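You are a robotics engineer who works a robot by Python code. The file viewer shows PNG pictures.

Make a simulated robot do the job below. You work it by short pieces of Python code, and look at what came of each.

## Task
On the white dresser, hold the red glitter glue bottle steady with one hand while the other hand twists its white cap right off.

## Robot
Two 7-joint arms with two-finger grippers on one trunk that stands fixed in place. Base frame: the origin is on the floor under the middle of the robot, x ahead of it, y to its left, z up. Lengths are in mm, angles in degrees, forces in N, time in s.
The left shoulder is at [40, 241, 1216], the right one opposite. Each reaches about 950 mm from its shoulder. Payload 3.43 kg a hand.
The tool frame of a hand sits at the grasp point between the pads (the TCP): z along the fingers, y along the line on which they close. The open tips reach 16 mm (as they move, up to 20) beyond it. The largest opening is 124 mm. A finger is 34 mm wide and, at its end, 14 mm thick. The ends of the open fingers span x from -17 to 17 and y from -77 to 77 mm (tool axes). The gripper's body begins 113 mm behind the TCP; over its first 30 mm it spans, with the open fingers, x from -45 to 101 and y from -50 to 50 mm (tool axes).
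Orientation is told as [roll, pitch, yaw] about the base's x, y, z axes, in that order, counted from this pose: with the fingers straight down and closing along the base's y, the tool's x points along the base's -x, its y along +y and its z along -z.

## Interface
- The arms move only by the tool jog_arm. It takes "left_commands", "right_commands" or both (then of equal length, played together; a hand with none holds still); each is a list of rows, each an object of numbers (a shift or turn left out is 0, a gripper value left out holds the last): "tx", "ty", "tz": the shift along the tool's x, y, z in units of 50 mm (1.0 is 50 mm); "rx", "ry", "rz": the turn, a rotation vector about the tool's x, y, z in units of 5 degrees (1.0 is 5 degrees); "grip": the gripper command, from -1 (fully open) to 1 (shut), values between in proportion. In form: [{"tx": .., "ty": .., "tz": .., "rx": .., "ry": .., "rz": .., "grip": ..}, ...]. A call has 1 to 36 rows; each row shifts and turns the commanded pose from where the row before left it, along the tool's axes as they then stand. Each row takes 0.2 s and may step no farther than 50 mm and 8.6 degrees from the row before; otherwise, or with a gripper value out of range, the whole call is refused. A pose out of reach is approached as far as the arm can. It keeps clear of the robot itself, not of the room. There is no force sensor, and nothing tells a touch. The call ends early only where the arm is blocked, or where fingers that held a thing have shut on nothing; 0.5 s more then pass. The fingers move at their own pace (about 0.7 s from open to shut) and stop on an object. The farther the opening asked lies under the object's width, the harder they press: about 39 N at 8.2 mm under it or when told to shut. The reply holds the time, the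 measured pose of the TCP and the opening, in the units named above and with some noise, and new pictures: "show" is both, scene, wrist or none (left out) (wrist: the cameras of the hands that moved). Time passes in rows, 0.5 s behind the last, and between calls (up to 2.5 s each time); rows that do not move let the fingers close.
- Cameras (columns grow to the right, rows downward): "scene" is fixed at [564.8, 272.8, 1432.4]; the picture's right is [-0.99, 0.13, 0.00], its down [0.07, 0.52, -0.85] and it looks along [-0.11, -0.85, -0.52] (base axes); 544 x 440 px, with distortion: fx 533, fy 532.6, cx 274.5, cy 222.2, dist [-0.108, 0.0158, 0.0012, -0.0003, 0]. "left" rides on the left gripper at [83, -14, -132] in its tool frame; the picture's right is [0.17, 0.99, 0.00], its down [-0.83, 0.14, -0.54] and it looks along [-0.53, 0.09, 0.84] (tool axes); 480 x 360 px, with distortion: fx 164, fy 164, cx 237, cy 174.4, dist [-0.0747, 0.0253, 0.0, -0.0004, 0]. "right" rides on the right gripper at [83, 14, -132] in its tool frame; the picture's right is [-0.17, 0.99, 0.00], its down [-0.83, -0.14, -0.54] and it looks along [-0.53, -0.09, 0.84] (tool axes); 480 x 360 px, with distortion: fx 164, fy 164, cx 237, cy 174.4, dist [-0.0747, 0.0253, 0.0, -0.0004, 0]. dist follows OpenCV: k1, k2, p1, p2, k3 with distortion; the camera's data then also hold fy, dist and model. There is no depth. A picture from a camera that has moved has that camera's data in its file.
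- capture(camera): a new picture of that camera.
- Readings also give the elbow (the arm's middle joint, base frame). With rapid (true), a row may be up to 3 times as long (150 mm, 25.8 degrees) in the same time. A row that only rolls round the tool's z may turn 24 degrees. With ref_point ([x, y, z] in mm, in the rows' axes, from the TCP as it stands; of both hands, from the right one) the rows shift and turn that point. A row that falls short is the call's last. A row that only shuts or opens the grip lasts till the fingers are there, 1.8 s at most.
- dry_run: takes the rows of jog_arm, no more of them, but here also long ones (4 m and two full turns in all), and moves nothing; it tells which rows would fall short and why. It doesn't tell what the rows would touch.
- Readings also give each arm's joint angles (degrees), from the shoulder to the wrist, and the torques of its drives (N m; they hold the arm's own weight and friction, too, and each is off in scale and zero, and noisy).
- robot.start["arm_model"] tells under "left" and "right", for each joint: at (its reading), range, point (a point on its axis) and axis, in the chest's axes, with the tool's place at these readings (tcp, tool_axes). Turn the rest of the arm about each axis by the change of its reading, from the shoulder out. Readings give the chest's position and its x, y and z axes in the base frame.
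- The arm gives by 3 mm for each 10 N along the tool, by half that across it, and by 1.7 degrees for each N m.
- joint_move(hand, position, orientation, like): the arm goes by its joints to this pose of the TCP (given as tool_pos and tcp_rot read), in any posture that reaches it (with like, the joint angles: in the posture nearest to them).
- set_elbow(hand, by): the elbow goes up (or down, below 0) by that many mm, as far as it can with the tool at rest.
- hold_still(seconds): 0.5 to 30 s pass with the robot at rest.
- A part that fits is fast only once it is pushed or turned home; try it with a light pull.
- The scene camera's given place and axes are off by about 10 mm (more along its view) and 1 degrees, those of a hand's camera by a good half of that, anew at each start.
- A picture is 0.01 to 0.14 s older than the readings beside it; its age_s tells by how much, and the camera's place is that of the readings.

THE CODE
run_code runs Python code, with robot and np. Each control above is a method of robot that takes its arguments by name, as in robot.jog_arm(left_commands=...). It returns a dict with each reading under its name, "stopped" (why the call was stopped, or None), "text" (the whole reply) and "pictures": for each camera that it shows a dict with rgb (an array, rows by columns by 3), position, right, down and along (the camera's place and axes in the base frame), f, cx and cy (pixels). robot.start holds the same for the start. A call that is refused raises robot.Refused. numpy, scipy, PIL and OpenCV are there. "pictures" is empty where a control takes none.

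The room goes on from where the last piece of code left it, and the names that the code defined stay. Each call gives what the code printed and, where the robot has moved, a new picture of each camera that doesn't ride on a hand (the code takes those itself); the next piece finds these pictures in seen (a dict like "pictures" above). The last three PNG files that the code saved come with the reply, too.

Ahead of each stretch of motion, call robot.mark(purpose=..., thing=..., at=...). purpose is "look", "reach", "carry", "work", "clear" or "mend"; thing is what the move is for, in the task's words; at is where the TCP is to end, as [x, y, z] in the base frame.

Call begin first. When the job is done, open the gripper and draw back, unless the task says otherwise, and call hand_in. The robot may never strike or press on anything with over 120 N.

Request:
begin()

```text
The code runs in /workdir/runs/start0.
clock: 0.0
left_tool_pos: [335.5, -54.9, 1145.7]
left_tcp_rot: [-0.2, -0.1, -26.9]
left_finger_gap: 124.2
left_joint angles: [114.6, 10.5, -84.2, 109.9, -99.7, 110.7, -141.9]
left_joint torques: [18.12, 1.74, 7.73, -5.25, 0.15, 0.22, -0.1]
left_elbow: [371.8, 276.5, 1368.8]
right_tool_pos: [449.6, -510.8, 1176.1]
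right_tcp_rot: [0.0, 0.0, -27.2]
right_finger_gap: 124.2
right_joint angles: [98.7, -9.3, 67.3, 92.0, 18.1, 149.9, 58.8]
right_joint torques: [21.21, 1.2, -8.65, -1.58, 0.09, -0.05, 0.19]
right_elbow: [399.6, -210.5, 1285.8]
chest position: [0.2, 0.4, 1215.4]
chest axes: [[1.0, 0.0, 0.0], [0.0, 1.0, 0.0], [0.0, 0.0, 1.0]]
at 0 s; pictures: scene
```

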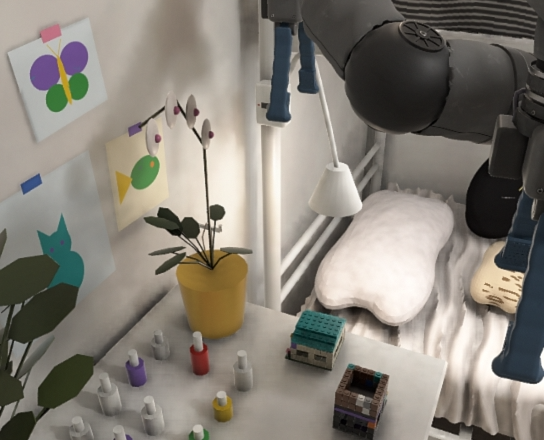

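```python
import cv2, json
from PIL import Image
print(robot.start.keys())
print(robot.start['arm_model'])
P={}
for c in ['scene','left','right']:
    r=robot.capture(camera=c)
    p=r['pictures'][c]; P[c]=p
    print(c,{k:v for k,v in p.items() if k!='rgb'})
    im=Image.fromarray(p['rgb']); im=im.resize((im.width*2,im.height*2),Image.LANCZOS); im.save(c+'.png')
print(r['text'])
```

```text
dict_keys(['stopped', 'text', 'clock', 'left_tool_pos', 'left_tcp_rot', 'left_finger_gap', 'left_joint angles', 'left_joint torques', 'left_elbow', 'right_tool_pos', 'right_tcp_rot', 'right_finger_gap', 'right_joint angles', 'right_joint torques', 'right_elbow', 'chest position', 'chest axes', 'pictures', 'arm_model'])
{'left': {'at': [114.55, 10.47, -84.25, 109.91, -99.72, 110.75, -141.93], 'range': [[-66.0, 170.0], [-23.0, 147.0], [-147.0, 147.0], [2.0, 144.0], [-164.0, 164.0], [-164.0, 164.0], [-172.0, 172.0]], 'point': [[40.0, 168.3, 0.0], [40.0, 241.2, 0.0], [138.3, 261.2, 44.9], [371.4, 277.3, 154.9], [378.9, 167.7, 170.5], [336.1, -54.5, 174.3], [336.0, -54.6, 119.3]], 'axis': [[0.0, -1.0, 0.0], [-0.4155, 0.0, 0.9096], [-0.8944, -0.1818, -0.4086], [0.43, -0.0985, -0.8974], [0.1891, 0.9818, -0.0172], [0.7852, 0.3669, 0.4989], [0.0009, 0.0015, 1.0]], 'slides': [False, False, False, False, False, False, False], 'tcp': [335.9, -54.8, -70.7], 'tool_axes': [[-0.8917, 0.4527, 0.0001], [0.4527, 0.8917, -0.0018], [-0.0009, -0.0015, -1.0]]}, 'right': {'at': [98.7, -9.28, 67.31, 91.96, 18.07, 149.85, 58.85], 'range': [[-66.0, 170.0], [-23.0, 147.0], [-147.0, 147.0], [2.0, 144.0], [-164.0, 164.0], [-164.0, 164.0], [-172.0, 172.0]], 'point': [[40.0, -168.4, 0.0], [40.0, -241.3, 0.0], [147.2, -223.5, 16.4], [400.1, -210.6, 67.3], [436.5, -304.0, 114.8], [449.1, -511.2, 204.9], [449.1, -511.2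, 149.9]], 'axis': [[0.0, -1.0, 0.0], [0.1512, 0.0, -0.9885], [0.9756, 0.1613, 0.1493], [0.201, -0.3806, -0.9026], [0.0554, -0.9155, 0.3984], [0.4559, -0.7363, -0.5], [0.0001, -0.0002, -1.0]], 'slides': [False, False, False, False, False, False, False], 'tcp': [449.1, -511.2, -40.1], 'tool_axes': [[-0.8903, 0.4553, -0.0001], [0.4553, 0.8903, -0.0001], [0.0001, -0.0002, -1.0]]}}
scene {'position': array([ 564.8,  272.8, 1432.4]), 'right': array([-0.9917,  0.1282,  0.    ]), 'down': array([ 0.0666,  0.5151, -0.8545]), 'along': array([-0.1096, -0.8475, -0.5194]), 'f': 533.0, 'cx': 274.5, 'cy': 222.2, 'fy': 532.6, 'dist': array([-0.108 ,  0.0158,  0.0012, -0.0003,  0.    ]), 'model': 'radial', 'age_s': 0.106}
left {'position': array([ 256.7,  -30.4, 1277.9]), 'right': array([ 0.2995,  0.954 , -0.0022]), 'down': array([ 0.8041, -0.2511,  0.5388]), 'along': array([ 0.5135, -0.1633, -0.8424]), 'f': 164.0, 'cx': 237.0, 'cy': 174.4, 'fy': 164.0, 'dist': array([-0.0747,  0.0253,  0.    , -0.0004,  0.    ]), 'model': 'radial', 'age_s': 0.024}
right {'position': array([ 381.3, -460.3, 1307.1]), 'right': array([5.976e-01, 8.018e-01, 7.000e-04]), 'down': array([ 0.6744, -0.5032,  0.5405]), 'along': array([ 0.4336, -0.3225, -0.8414]), 'f': 164.0, 'cx': 237.0, 'cy': 174.4, 'fy': 164.0, 'dist': array([-0.0747,  0.0253,  0.    , -0.0004,  0.    ]), 'model': 'radial', 'age_s': 0.026}
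taken
at 0 s; pictures: scene.png, left.png, right.png
```

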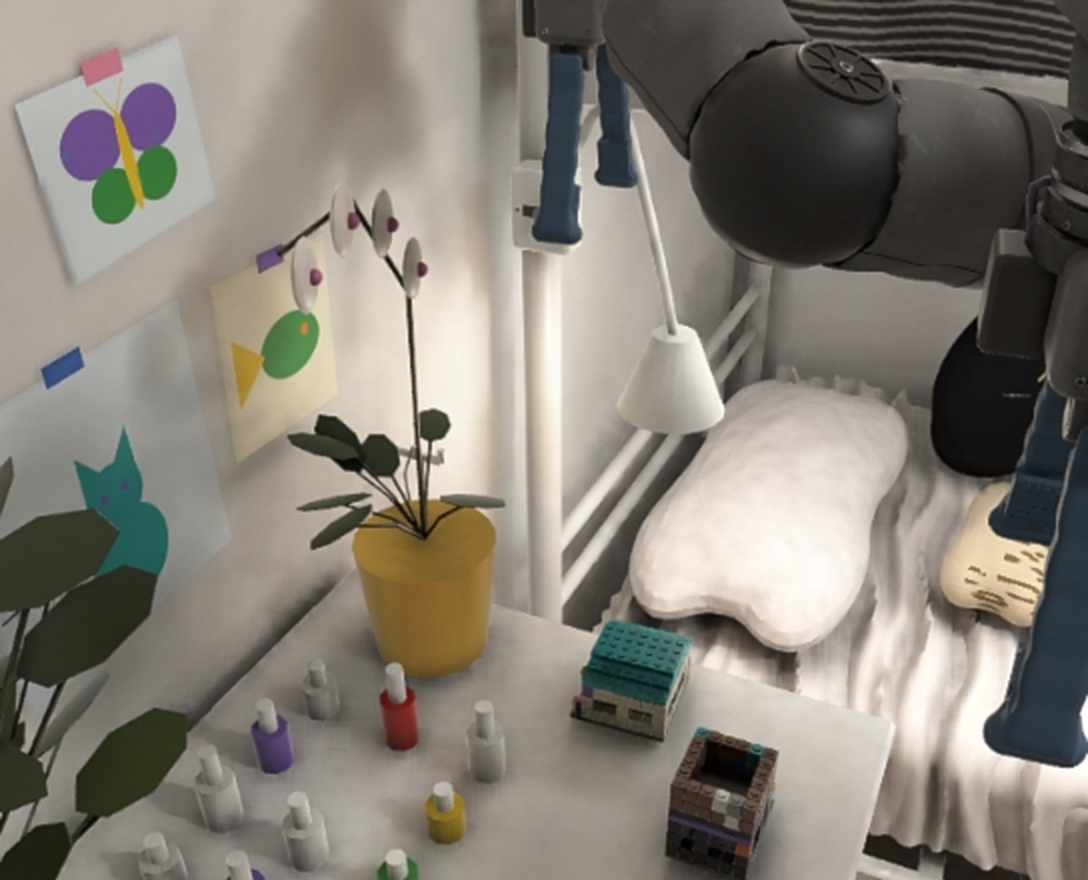

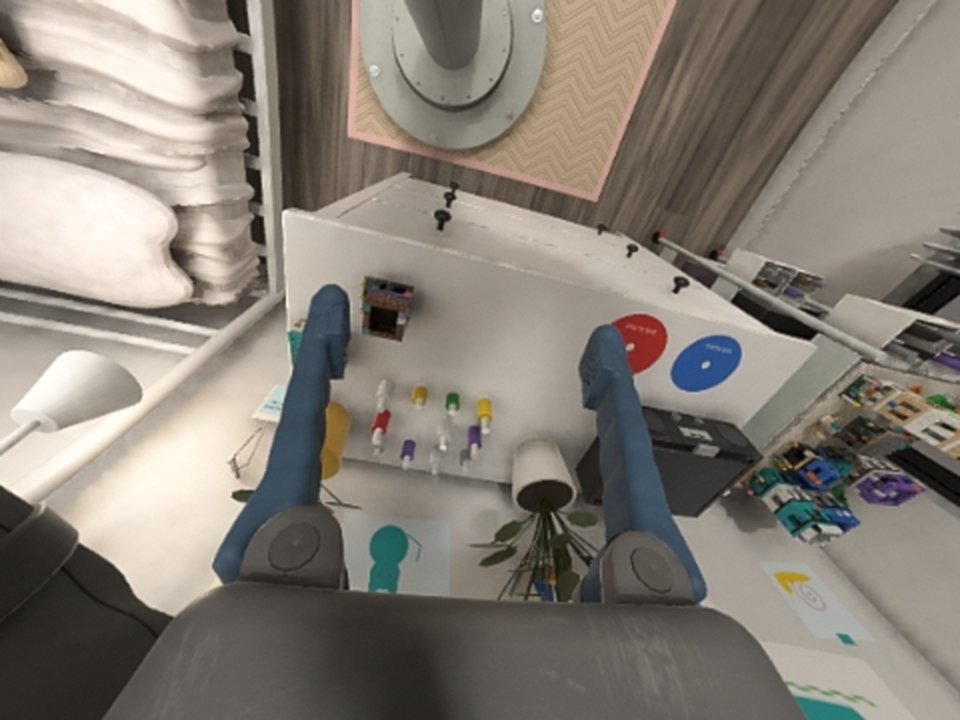

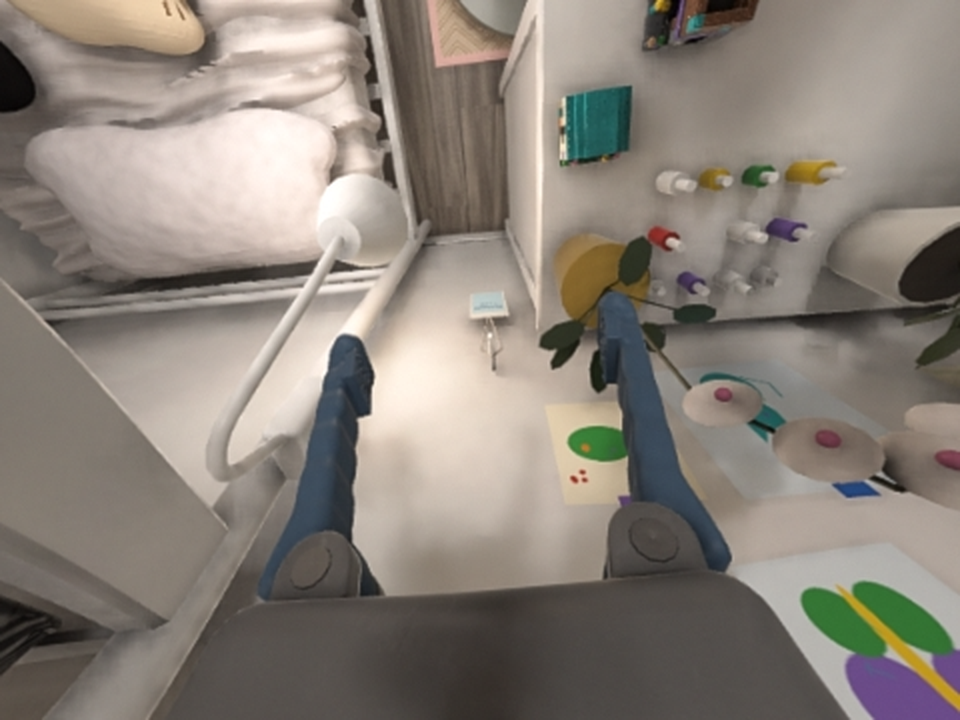

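```python
def K(p): return np.array([[p['f'],0,p['cx']],[0,p.get('fy',p['f']),p['cy']],[0,0,1]])
def ray(p,u,v):
    x=cv2.undistortPointsIter(np.array([[[u,v]]],float),K(p),np.array(p['dist'],float),None,None,(3,100,1e-9))[0,0]
    d=x[0]*np.array(p['right'])+x[1]*np.array(p['down'])+np.array(p['along'])
    return np.array(p['position'],float),d/np.linalg.norm(d)
def proj(p,X):
    X=np.atleast_2d(np.array(X,float))-np.array(p['position'])
    C=np.c_[X@np.array(p['right']),X@np.array(p['down']),X@np.array(p['along'])]
    uv,_=cv2.projectPoints(C,np.zeros(3),np.zeros(3),K(p),np.array(p['dist'],float))
    return uv[:,0]
def tri(obs):
    A=np.zeros((3,3));b=np.zeros(3)
    for p,u,v in obs:
        o,d=ray(p,u,v);M=np.eye(3)-np.outer(d,d);A+=M;b+=M@o
    X=np.linalg.solve(A,b)
    return X,[np.round(proj(p,X)[0]-[u,v],1) for p,u,v in obs]
def onz(p,u,v,z):
    o,d=ray(p,u,v);return o+d*(z-o[2])/d[2]
def crop(p,box,s,name,step=10,pts=None):
    x0,y0,x1,y1=box
    im=cv2.resize(p['rgb'][y0:y1,x0:x1],None,fx=s,fy=s,interpolation=cv2.INTER_CUBIC).copy()
    for x in range((x0//step+1)*step,x1,step):
        X=int((x-x0+.5)*s);cv2.line(im,(X,0),(X,8),(0,0,255),1);cv2.putText(im,str(x),(X-12,20),0,.4,(0,0,255),1)
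    for y in range((y0//step+1)*step,y1,step):
        Y=int((y-y0+.5)*s);cv2.line(im,(0,Y),(8,Y),(0,0,255),1);cv2.putText(im,str(y),(10,Y+4),0,.4,(0,0,255),1)
    for x in range((x0//step+1)*step,x1,step):
        for y in range((y0//step+1)*step,y1,step):
            cv2.circle(im,(int((x-x0+.5)*s),int((y-y0+.5)*s)),1,(0,0,255),-1)
    if pts is not None:
        for u,v in pts: cv2.circle(im,(int((u-x0+.5)*s),int((v-y0+.5)*s)),1,(0,255,0),-1)
    Image.fromarray(im).save(name)
crop(P['scene'],(130,300,270,440),7,'a.png')
crop(P['left'],(160,170,260,250),10,'b.png')
crop(P['right'],(310,70,430,160),9,'c.png')
```

```text
at 0 s; pictures: a.png, b.png, c.png
```

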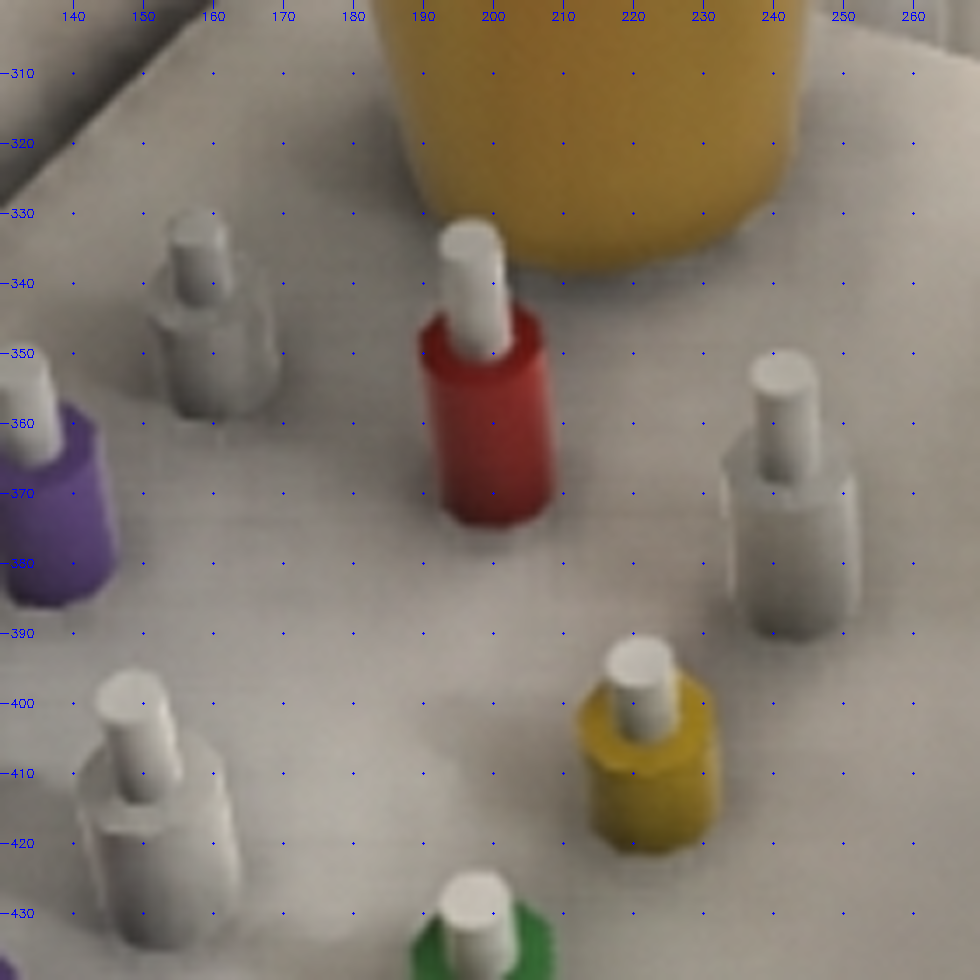

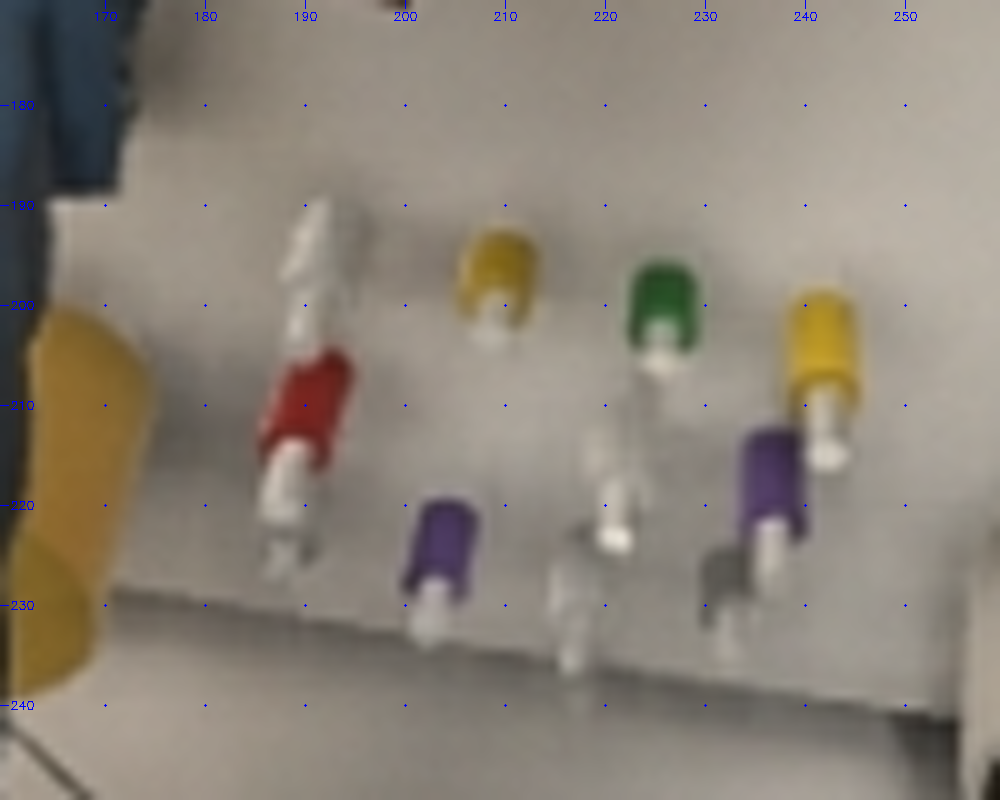

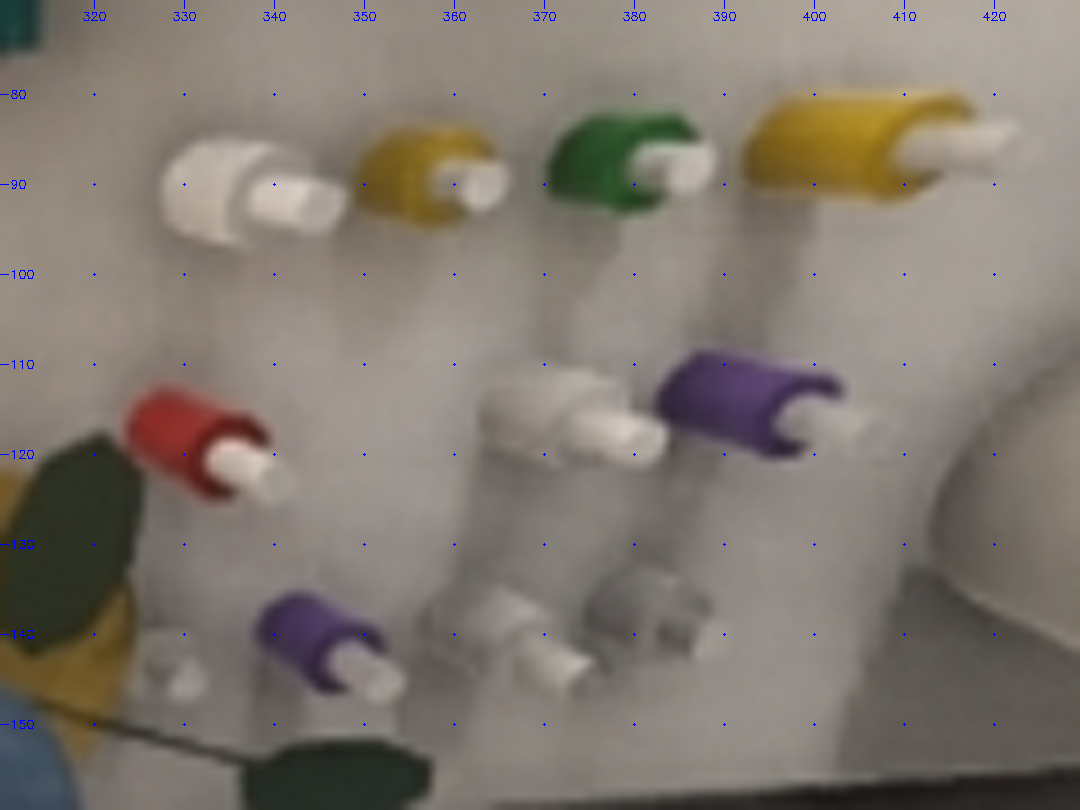

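```python
S,L,R=P['scene'],P['left'],P['right']
F={'red':[(196.7,333.8),(187.5,220),(339.3,122.8)],
'white':[(241.4,352.7),(189.5,203),(345.3,92.3)],
'yel':[(221,394),(208.5,202.5),(363.2,90)],
'green':[(197.4,428),(225.5,205.5),(386.2,88.3)],
'white2':[(148.2,399),(221,223.3),(381,118.7)],
'purple':[(132.5,352),(202.3,232.5),(352,145.2)]}
for k,v in F.items():
    o=[(c,*x) for c,x in zip((S,L,R),v)]
    print(k,*tri(o)); print('   LR',tri(o[1:])[0],' SL',tri(o[:2])[0],' SR',tri([o[0],o[2]])[0])
crop(S,(0,160,300,440),4,'a.png',20)
crop(L,(120,80,320,300),5,'b.png',20)
crop(R,(250,0,480,260),4,'c.png',20)
```

```text
red [ 611.44691562 -315.50888311  898.97618834] [array([-5.8, -4.5]), array([ 0.7, -0.4]), array([-1. , -3.7])]
   LR [ 616.85879866 -318.6501321   900.12697241]  SL [ 604.4411167  -309.59322004  902.20259312]  SR [ 612.03023556 -314.18295249  897.34777536]
white [ 550.9313519  -277.49481318  891.56641503] [array([-7.1, -4.8]), array([ 1.3, -0.1]), array([-1.6, -5. ])]
   LR [ 556.58143415 -281.19061368  892.99771156]  SL [ 543.44132885 -273.26895201  893.73689734]  SR [ 552.21483954 -274.92491941  890.29310478]
yel [ 583.45618528 -228.59065636  868.08158431] [array([-7.5, -6.1]), array([ 1.4, -0.6]), array([-1.3, -4.3])]
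   LR [ 588.25084719 -232.81451012  871.40567   ]  SL [ 576.58631832 -225.35721578  869.80236773]  SR [ 584.42062768 -225.27798816  865.65906967]
green [ 615.58203619 -179.28911308  865.06910969] [array([-7.4, -6.9]), array([ 1.6, -0.7]), array([-1.5, -3.9])]
   LR [ 619.23359182 -183.8219681   869.5641051 ]  SL [ 609.72025585 -177.75402259  864.78574646]  SR [ 616.59053545 -175.27854667  862.85231918]
white2 [ 675.70082788 -217.07205121  883.87395782] [array([-5.3, -6.4]), array([ 1.4, -0.5]), array([-1.5, -3. ])]
   LR [ 677.56013159 -220.81823448  888.90342832]  SL [ 671.39556894 -216.34974782  882.14366014]  SR [ 676.91632402 -213.62032869  881.95204953]
purple [ 702.85055442 -303.01687925  885.86677599] [array([-4.4, -5. ]), array([ 1. , -0.1]), array([-1.4, -3. ])]
   LR [ 705.80057148 -305.75302105  889.10559602]  SL [ 698.07606302 -301.36804883  884.53934823]  SR [ 704.06021568 -300.8215109   884.8946854 ]
at 0 s; pictures: a.png, b.png, c.png
```

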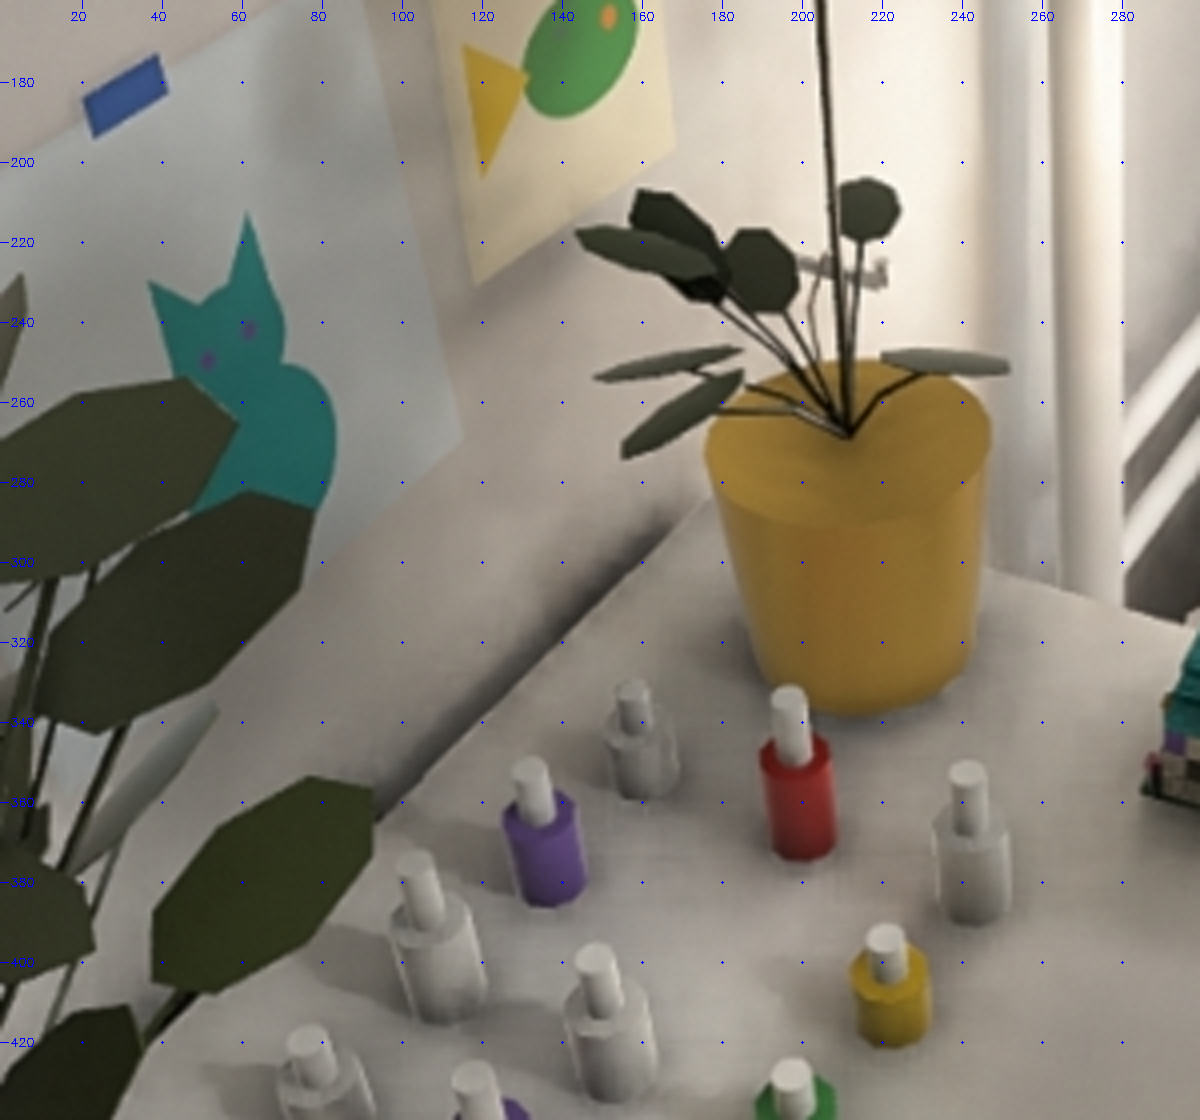

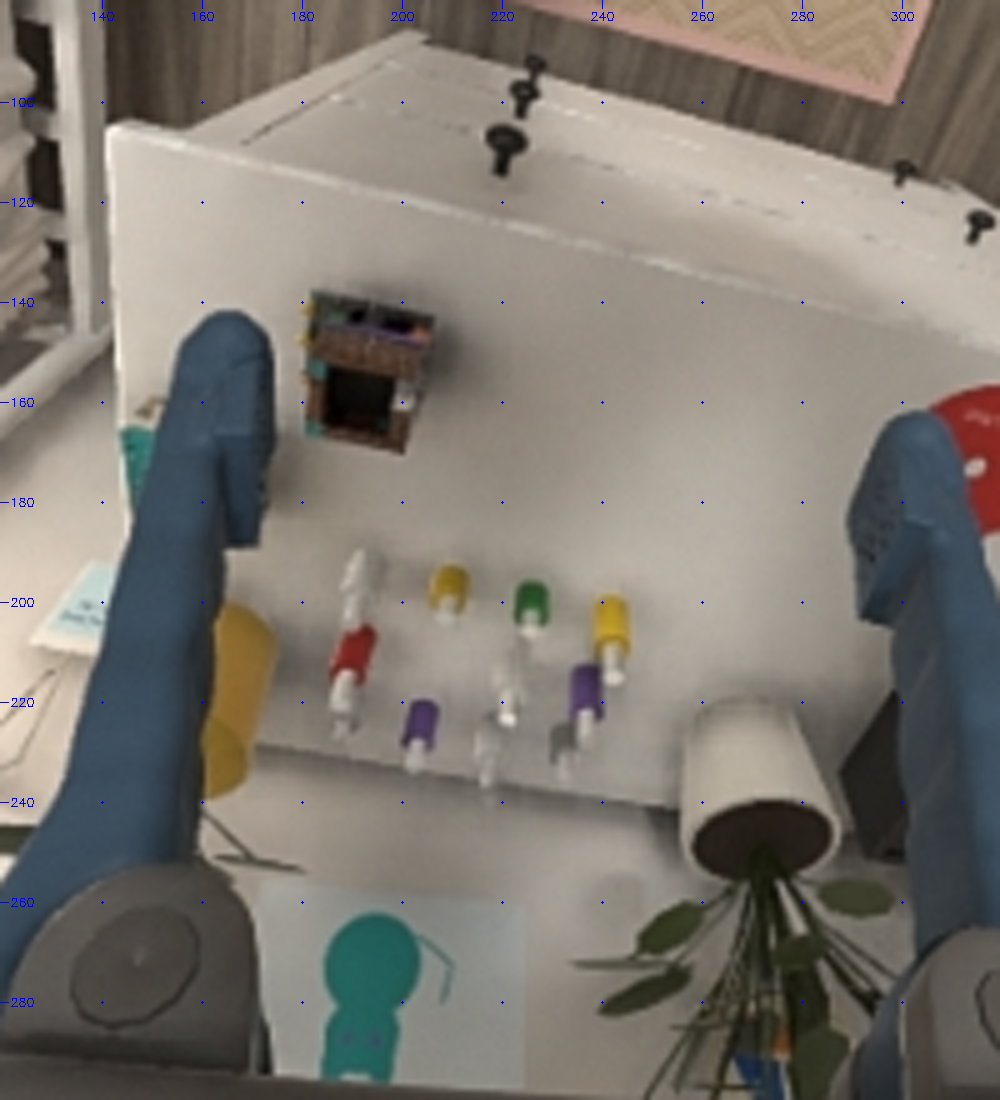

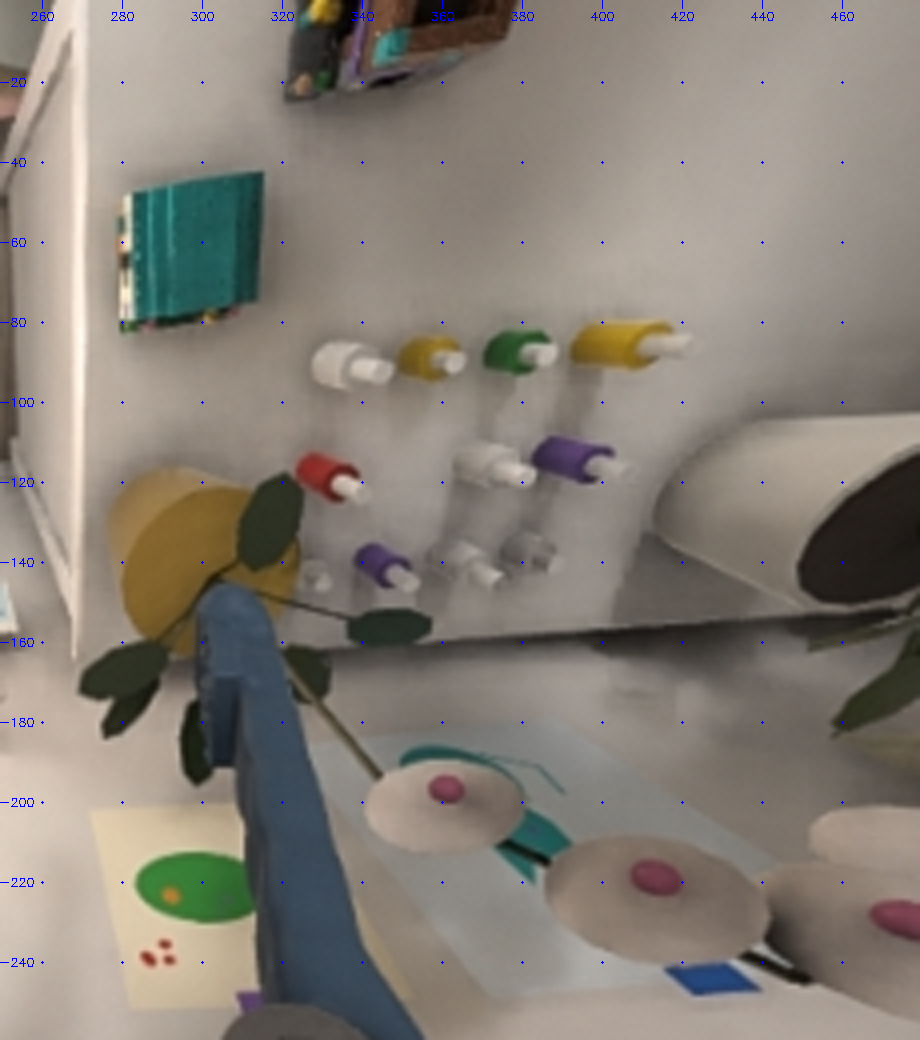

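```python
crop(S,(270,290,460,440),6,'a.png',10)
crop(S,(120,70,260,170),7,'b.png',10)
crop(R,(260,0,400,100),8,'c.png',10)
```

```text
at 0 s; pictures: a.png, b.png, c.png
```

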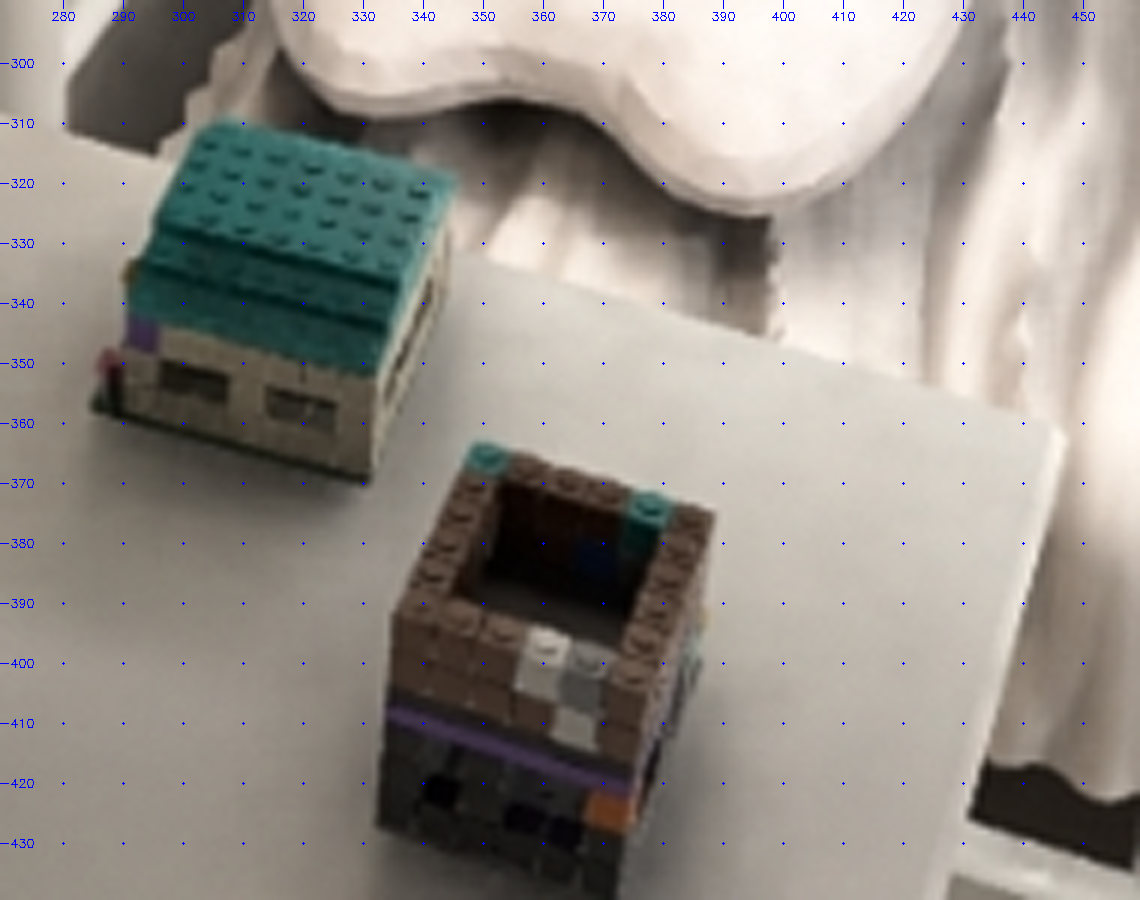

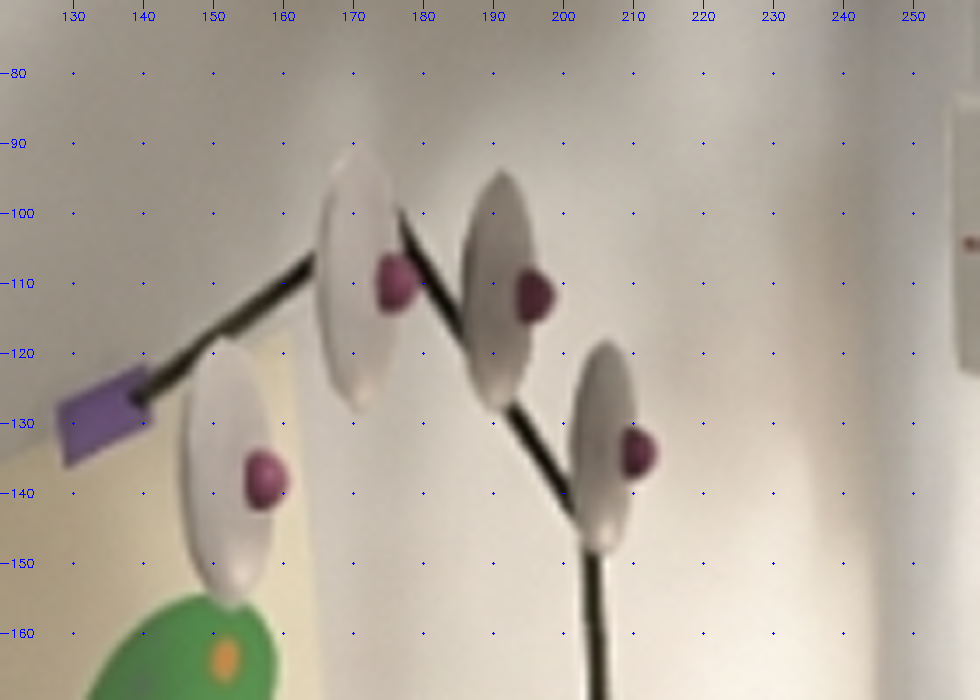

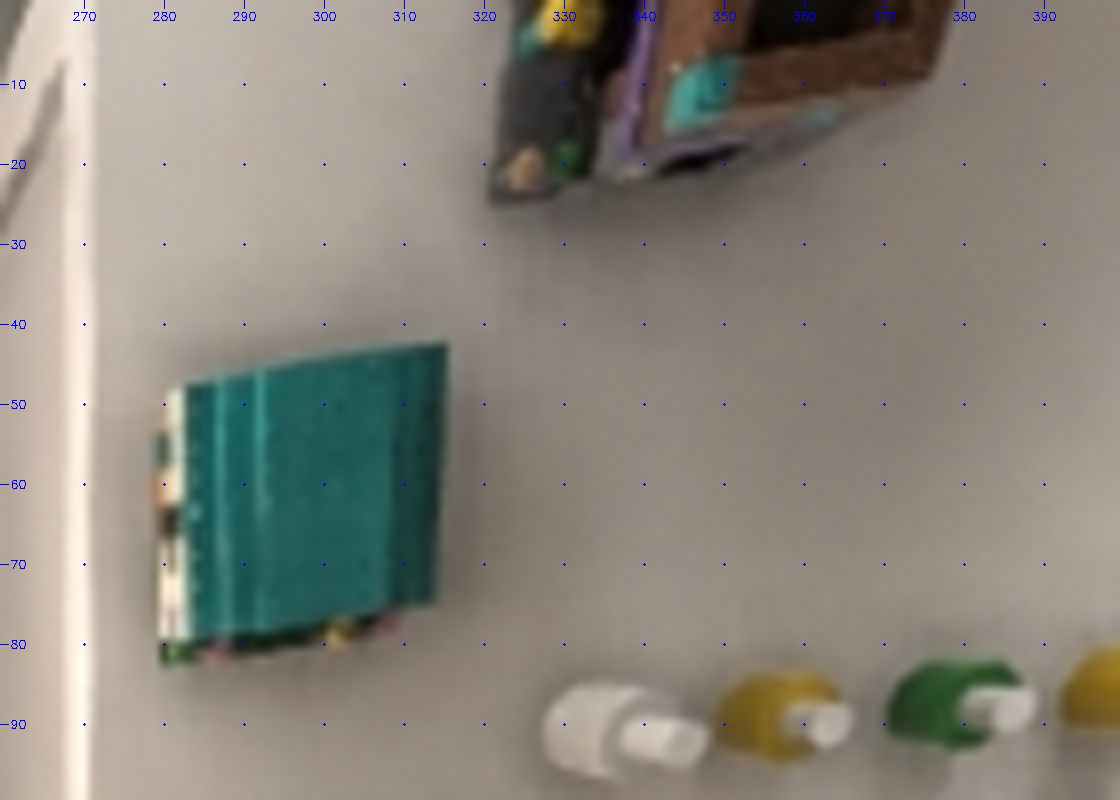

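```python
from scipy.optimize import least_squares
from scipy.spatial.transform import Rotation as Rot
np.set_printoptions(precision=1,suppress=True,linewidth=150)
OBS={k:[(c,*x) for c,x in zip('SLR',v)] for k,v in F.items()}
OBS.update({'fl1':[('S',210.6,134.3),('R',361,196.7)],'fl2':[('S',196,111.8),('R',413.5,219)],'fl3':[('S',176.2,110),('R',474,229)],
'fisheye':[('S',151.7,164),('R',292.3,223.3)],
'tealbrick':[('S',350.6,365.5),('L',182.3,165.5),('R',349,10)],
'boxc':[('S',335,392),('L',200.3,170),('R',376,9)],
'roofA':[('S',332.3,349.5),('R',315.3,42.3)],'roofB':[('S',290.5,339.5),('R',314,75)],
'corner':[('S',446.5,360.5),('L',141.3,105.5)],
'redbase':[('S',200.3,369.3),('L',191.7,206.7),('R',328,117.5)],
'yelbase':[('S',222.8,415.3),('L',210,195.3),('R',354.5,89.3)],
'purbase':[('S',137,380.3),('L',204.5,221.7),('R',342.3,139.7)],
'redsh':[('S',198.4,347.7),('L',189,214.8),('R',334.7,120.3)],
'clear':[('S',158,332.5),('L',187.3,226),('R',330.2,145.2)],
'white3':[('S',103.5,375.7),('L',216.6,235.5),('R',373,144)],
'purple2':[('S',118.5,428.7),('L',236.5,227),('R',404.5,117)],
'clear2':[('S',76.7,419.7),('L',232.3,234.3),('R',385.5,140.3)],
'yel2':[('L',242.3,215),('R',420,85.3)],
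'tape':[('S',30.8,183.2),('R',427.5,244)],
'potc':[('S',211.5,268),('R',303.5,144)],
})
def adj(p,x):
    q=dict(p);M=np.c_[p['right'],p['down'],p['along']]
    U,_,Vt=np.linalg.svd(M);M=U@Vt
    q['position']=np.array(p['position'])+M@x[:3]
    M2=M@Rot.from_rotvec(np.radians(x[3:])).as_matrix()
    q['right'],q['down'],q['along']=M2.T
    return q
PIC={'S':(S,0),'L':(L,1),'R':(R,2)}
def bundle(OBS,PIC,verbose=True):
    names=list(OBS)
    X0=np.array([tri([(PIC[c][0],u,v) for c,u,v in OBS[k]])[0] for k in names])
    sig=np.r_[[6,6,10,.6,.6,.6],[3.5,3.5,5,.35,.35,.35],[3.5,3.5,5,.35,.35,.35]]
    def res(x):
        C={c:adj(p,x[6*i:6*i+6]) for c,(p,i) in PIC.items()}
        X=x[18:].reshape(-1,3);r=[x[:18]/sig]
        for k,Xk in zip(names,X):
            for c,u,v in OBS[k]: r.append((proj(C[c],Xk)[0]-[u,v])/.5)
        return np.concatenate(r)
    s=least_squares(res,np.r_[np.zeros(18),X0.ravel()],loss='soft_l1')
    C={c:adj(p,s.x[6*i:6*i+6]) for c,(p,i) in PIC.items()}
    X=dict(zip(names,s.x[18:].reshape(-1,3)))
    if verbose:
        print(np.round(s.x[:18].reshape(3,6),2).tolist())
        for k in names: print(k,X[k],[ (c,proj(C[c],X[k])[0]-[u,v]) for c,u,v in OBS[k]])
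    return C,X,s.x[:18].reshape(3,6)
C,X,E=bundle(OBS,PIC)
```

```text
[[-1.17, 5.49, 37.38, 0.52, -1.36, 0.04], [1.88, 1.43, -0.49, -0.23, 0.3, -0.05], [-2.13, -0.25, -2.84, 0.65, -0.07, 0.11]]
red [ 615.9 -315.6  902.2] [('S', array([0.1, 0.2])), ('L', array([-0.3,  0. ])), ('R', array([0.2, 0.3]))]
white [ 556.3 -277.7  896.7] [('S', array([0.2, 0.1])), ('L', array([0.2, 1.1])), ('R', array([-0.1,  0.1]))]
yel [ 586.6 -229.1  874.6] [('S', array([0., 0.])), ('L', array([-0. ,  0.3])), ('R', array([-0.1, -0.1]))]
green [ 616.6 -180.2  873.3] [('S', array([-0.1,  0. ])), ('L', array([-0.1,  0.2])), ('R', array([-0.1, -0.4]))]
white2 [ 676.2 -216.8  890.4] [('S', array([-0.1, -0.1])), ('L', array([ 0. , -0.2])), ('R', array([-0. , -0.1]))]
purple [ 704.9 -302.2  890.2] [('S', array([-0.,  0.])), ('L', array([-0.1,  0. ])), ('R', array([ 0., -0.]))]
fl1 [ 577.5 -413.  1154.8] [('S', array([0.1, 0.1])), ('R', array([0. , 0.1]))]
fl2 [ 592.7 -387.2 1195.3] [('S', array([-0.1, -0.1])), ('R', array([-0. , -0.1]))]
fl3 [ 613.5 -354.4 1209.5] [('S', array([0.1, 0.1])), ('R', array([0. , 0.1]))]
fisheye [ 675.5 -531.2 1065.6] [('S', array([0., 0.])), ('R', array([0. , 0.1]))]
tealbrick [ 419.1 -230.4  903.6] [('S', array([-0.,  0.])), ('L', array([-0.2, -0.2])), ('R', array([0.1, 0.1]))]
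boxc [ 447.6 -190.7  902.7] [('S', array([-0.1,  0. ])), ('L', array([-0.1,  0.1])), ('R', array([-0.1, -0.2]))]
roofA [ 429.7 -289.   876.5] [('S', array([0.1, 0. ])), ('R', array([0.1, 0.2]))]
roofB [ 485.1 -316.8  876.2] [('S', array([-0., -0.])), ('R', array([-0. , -0.1]))]
corner [ 254.1 -289.9  830. ] [('S', array([-0.1, -0.1])), ('L', array([ 0.1, -0.2]))]
redbase [ 617.4 -313.9  835.5] [('S', array([-0.2, -0.2])), ('L', array([ 0.5, -0.3])), ('R', array([-0.2, -0.4]))]
yelbase [ 587.3 -227.3  835.7] [('S', array([-0.2, -0.2])), ('L', array([ 0.6, -0.1])), ('R', array([-0.3, -0.9]))]
purbase [ 707.3 -301.5  836. ] [('S', array([-0.2, -0.2])), ('L', array([ 0.4, -0.1])), ('R', array([-0.2, -0.8]))]
redsh [ 615.9 -314.7  877.1] [('S', array([ 0. , -0.1])), ('L', array([ 0.1, -0.3])), ('R', array([0.1, 0.2]))]
clear [ 675.  -351.1  878.5] [('S', array([0.1, 0.1])), ('L', array([0.2, 1.4])), ('R', array([-0.2, -0.1]))]
white3 [ 735.6 -255.2  896.6] [('S', array([0.3, 0.2])), ('L', array([0.2, 1.2])), ('R', array([-0. ,  1.1]))]
purple2 [ 705.5 -169.5  896.5] [('S', array([0.2, 0.2])), ('L', array([-0.2,  0.2])), ('R', array([0.1, 0.5]))]
clear2 [ 767.  -207.9  871.9] [('S', array([0.1, 0.1])), ('L', array([-0.7, -0.5])), ('R', array([0.4, 0.7]))]
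yel2 [ 646.  -131.2  896.9] [('L', array([-0.3, -1.3])), ('R', array([0.3, 0.3]))]
tape [ 792.3 -337.  1137.3] [('S', array([-0.1, -0.2])), ('R', array([-0. , -0.3]))]
potc [ 591.9 -419.   938.6] [('S', array([0., 0.])), ('R', array([0. , 0.1]))]
at 0 s; pictures: none, as the robot has not moved
```

```python
crop(S,(444,100,544,400),4,'a.png',20)
crop(S,(240,0,340,140),8,'b.png',10)
crop(R,(110,130,390,320),4,'c.png',20)
def Rm(rpy): return Rot.from_euler('xyz',rpy,degrees=True).as_matrix()@np.diag([-1,1,-1.])
def rpy_of(M): return Rot.from_matrix(M@np.diag([-1,1,-1.])).as_euler('xyz',degrees=True)
st=robot.start
for h,c in (('left','L'),('right','R')):
    M=Rm(st[h+'_tcp_rot']);t=np.array(st[h+'_tool_pos'])
    print(h,np.round(M.T,3).tolist())
    for pt in [(17,62,16),(-17,62,16),(17,77,16),(-17,77,16),(17,-62,16),(-17,-62,16),(17,-77,16),(-17,-77,16)]:
        w=t+M@np.array(pt);print(pt,proj(S,w),proj(C['S'],w),proj(C[c],w))
```

```text
left [[-0.892, 0.452, -0.002], [0.452, 0.892, -0.003], [-0.0, -0.004, -1.0]]
(17, 62, 16) [[505.4 360.4]] [[544.3 372.1]] [[297.1 156.9]]
(-17, 62, 16) [[461.6 350.8]] [[495.4 361.3]] [[286.4 183.4]]
(17, 77, 16) [[505.5 374.1]] [[545.2 387.5]] [[310.5 159.2]]
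(-17, 77, 16) [[460.4 364. ]] [[494.8 376.1]] [[298.7 185.2]]
(17, -62, 16) [[503.9 270.8]] [[537.4 273.5]] [[173.8 137.7]]
(-17, -62, 16) [[468.3 264.1]] [[498.5 266.2]] [[174.8 167.9]]
(17, -77, 16) [[503.7 262.3]] [[536.7 264.2]] [[158.1 135.4]]
(-17, -77, 16) [[468.9 255.8]] [[498.7 257.3]] [[160.7 165.9]]
right [[-0.889, 0.457, 0.0], [0.457, 0.889, 0.0], [0.0, 0.0, -1.0]]
(17, 62, 16) [[280.6 121.3]] [[294.3 117.1]] [[299.3 144.9]]
(-17, 62, 16) [[258.5 118.5]] [[271.1 114.4]] [[298.3 174.1]]
(17, 77, 16) [[277.1 124.8]] [[290.6 120.6]] [[314.6 142.7]]
(-17, 77, 16) [[254.7 121.9]] [[267.2 117.8]] [[312.2 172.1]]
(17, -62, 16) [[305.6  96.1]] [[320.2  91.8]] [[178.  163.7]]
(-17, -62, 16) [[285.9  93.8]] [[299.6  89.7]] [[188.4 189.4]]
(17, -77, 16) [[308.3  93.4]] [[323.   89.2]] [[164.6 165.8]]
(-17, -77, 16) [[288.8  91.3]] [[302.6  87.1]] [[176.2 191.1]]
at 0 s; pictures: a.png, b.png, c.png
```

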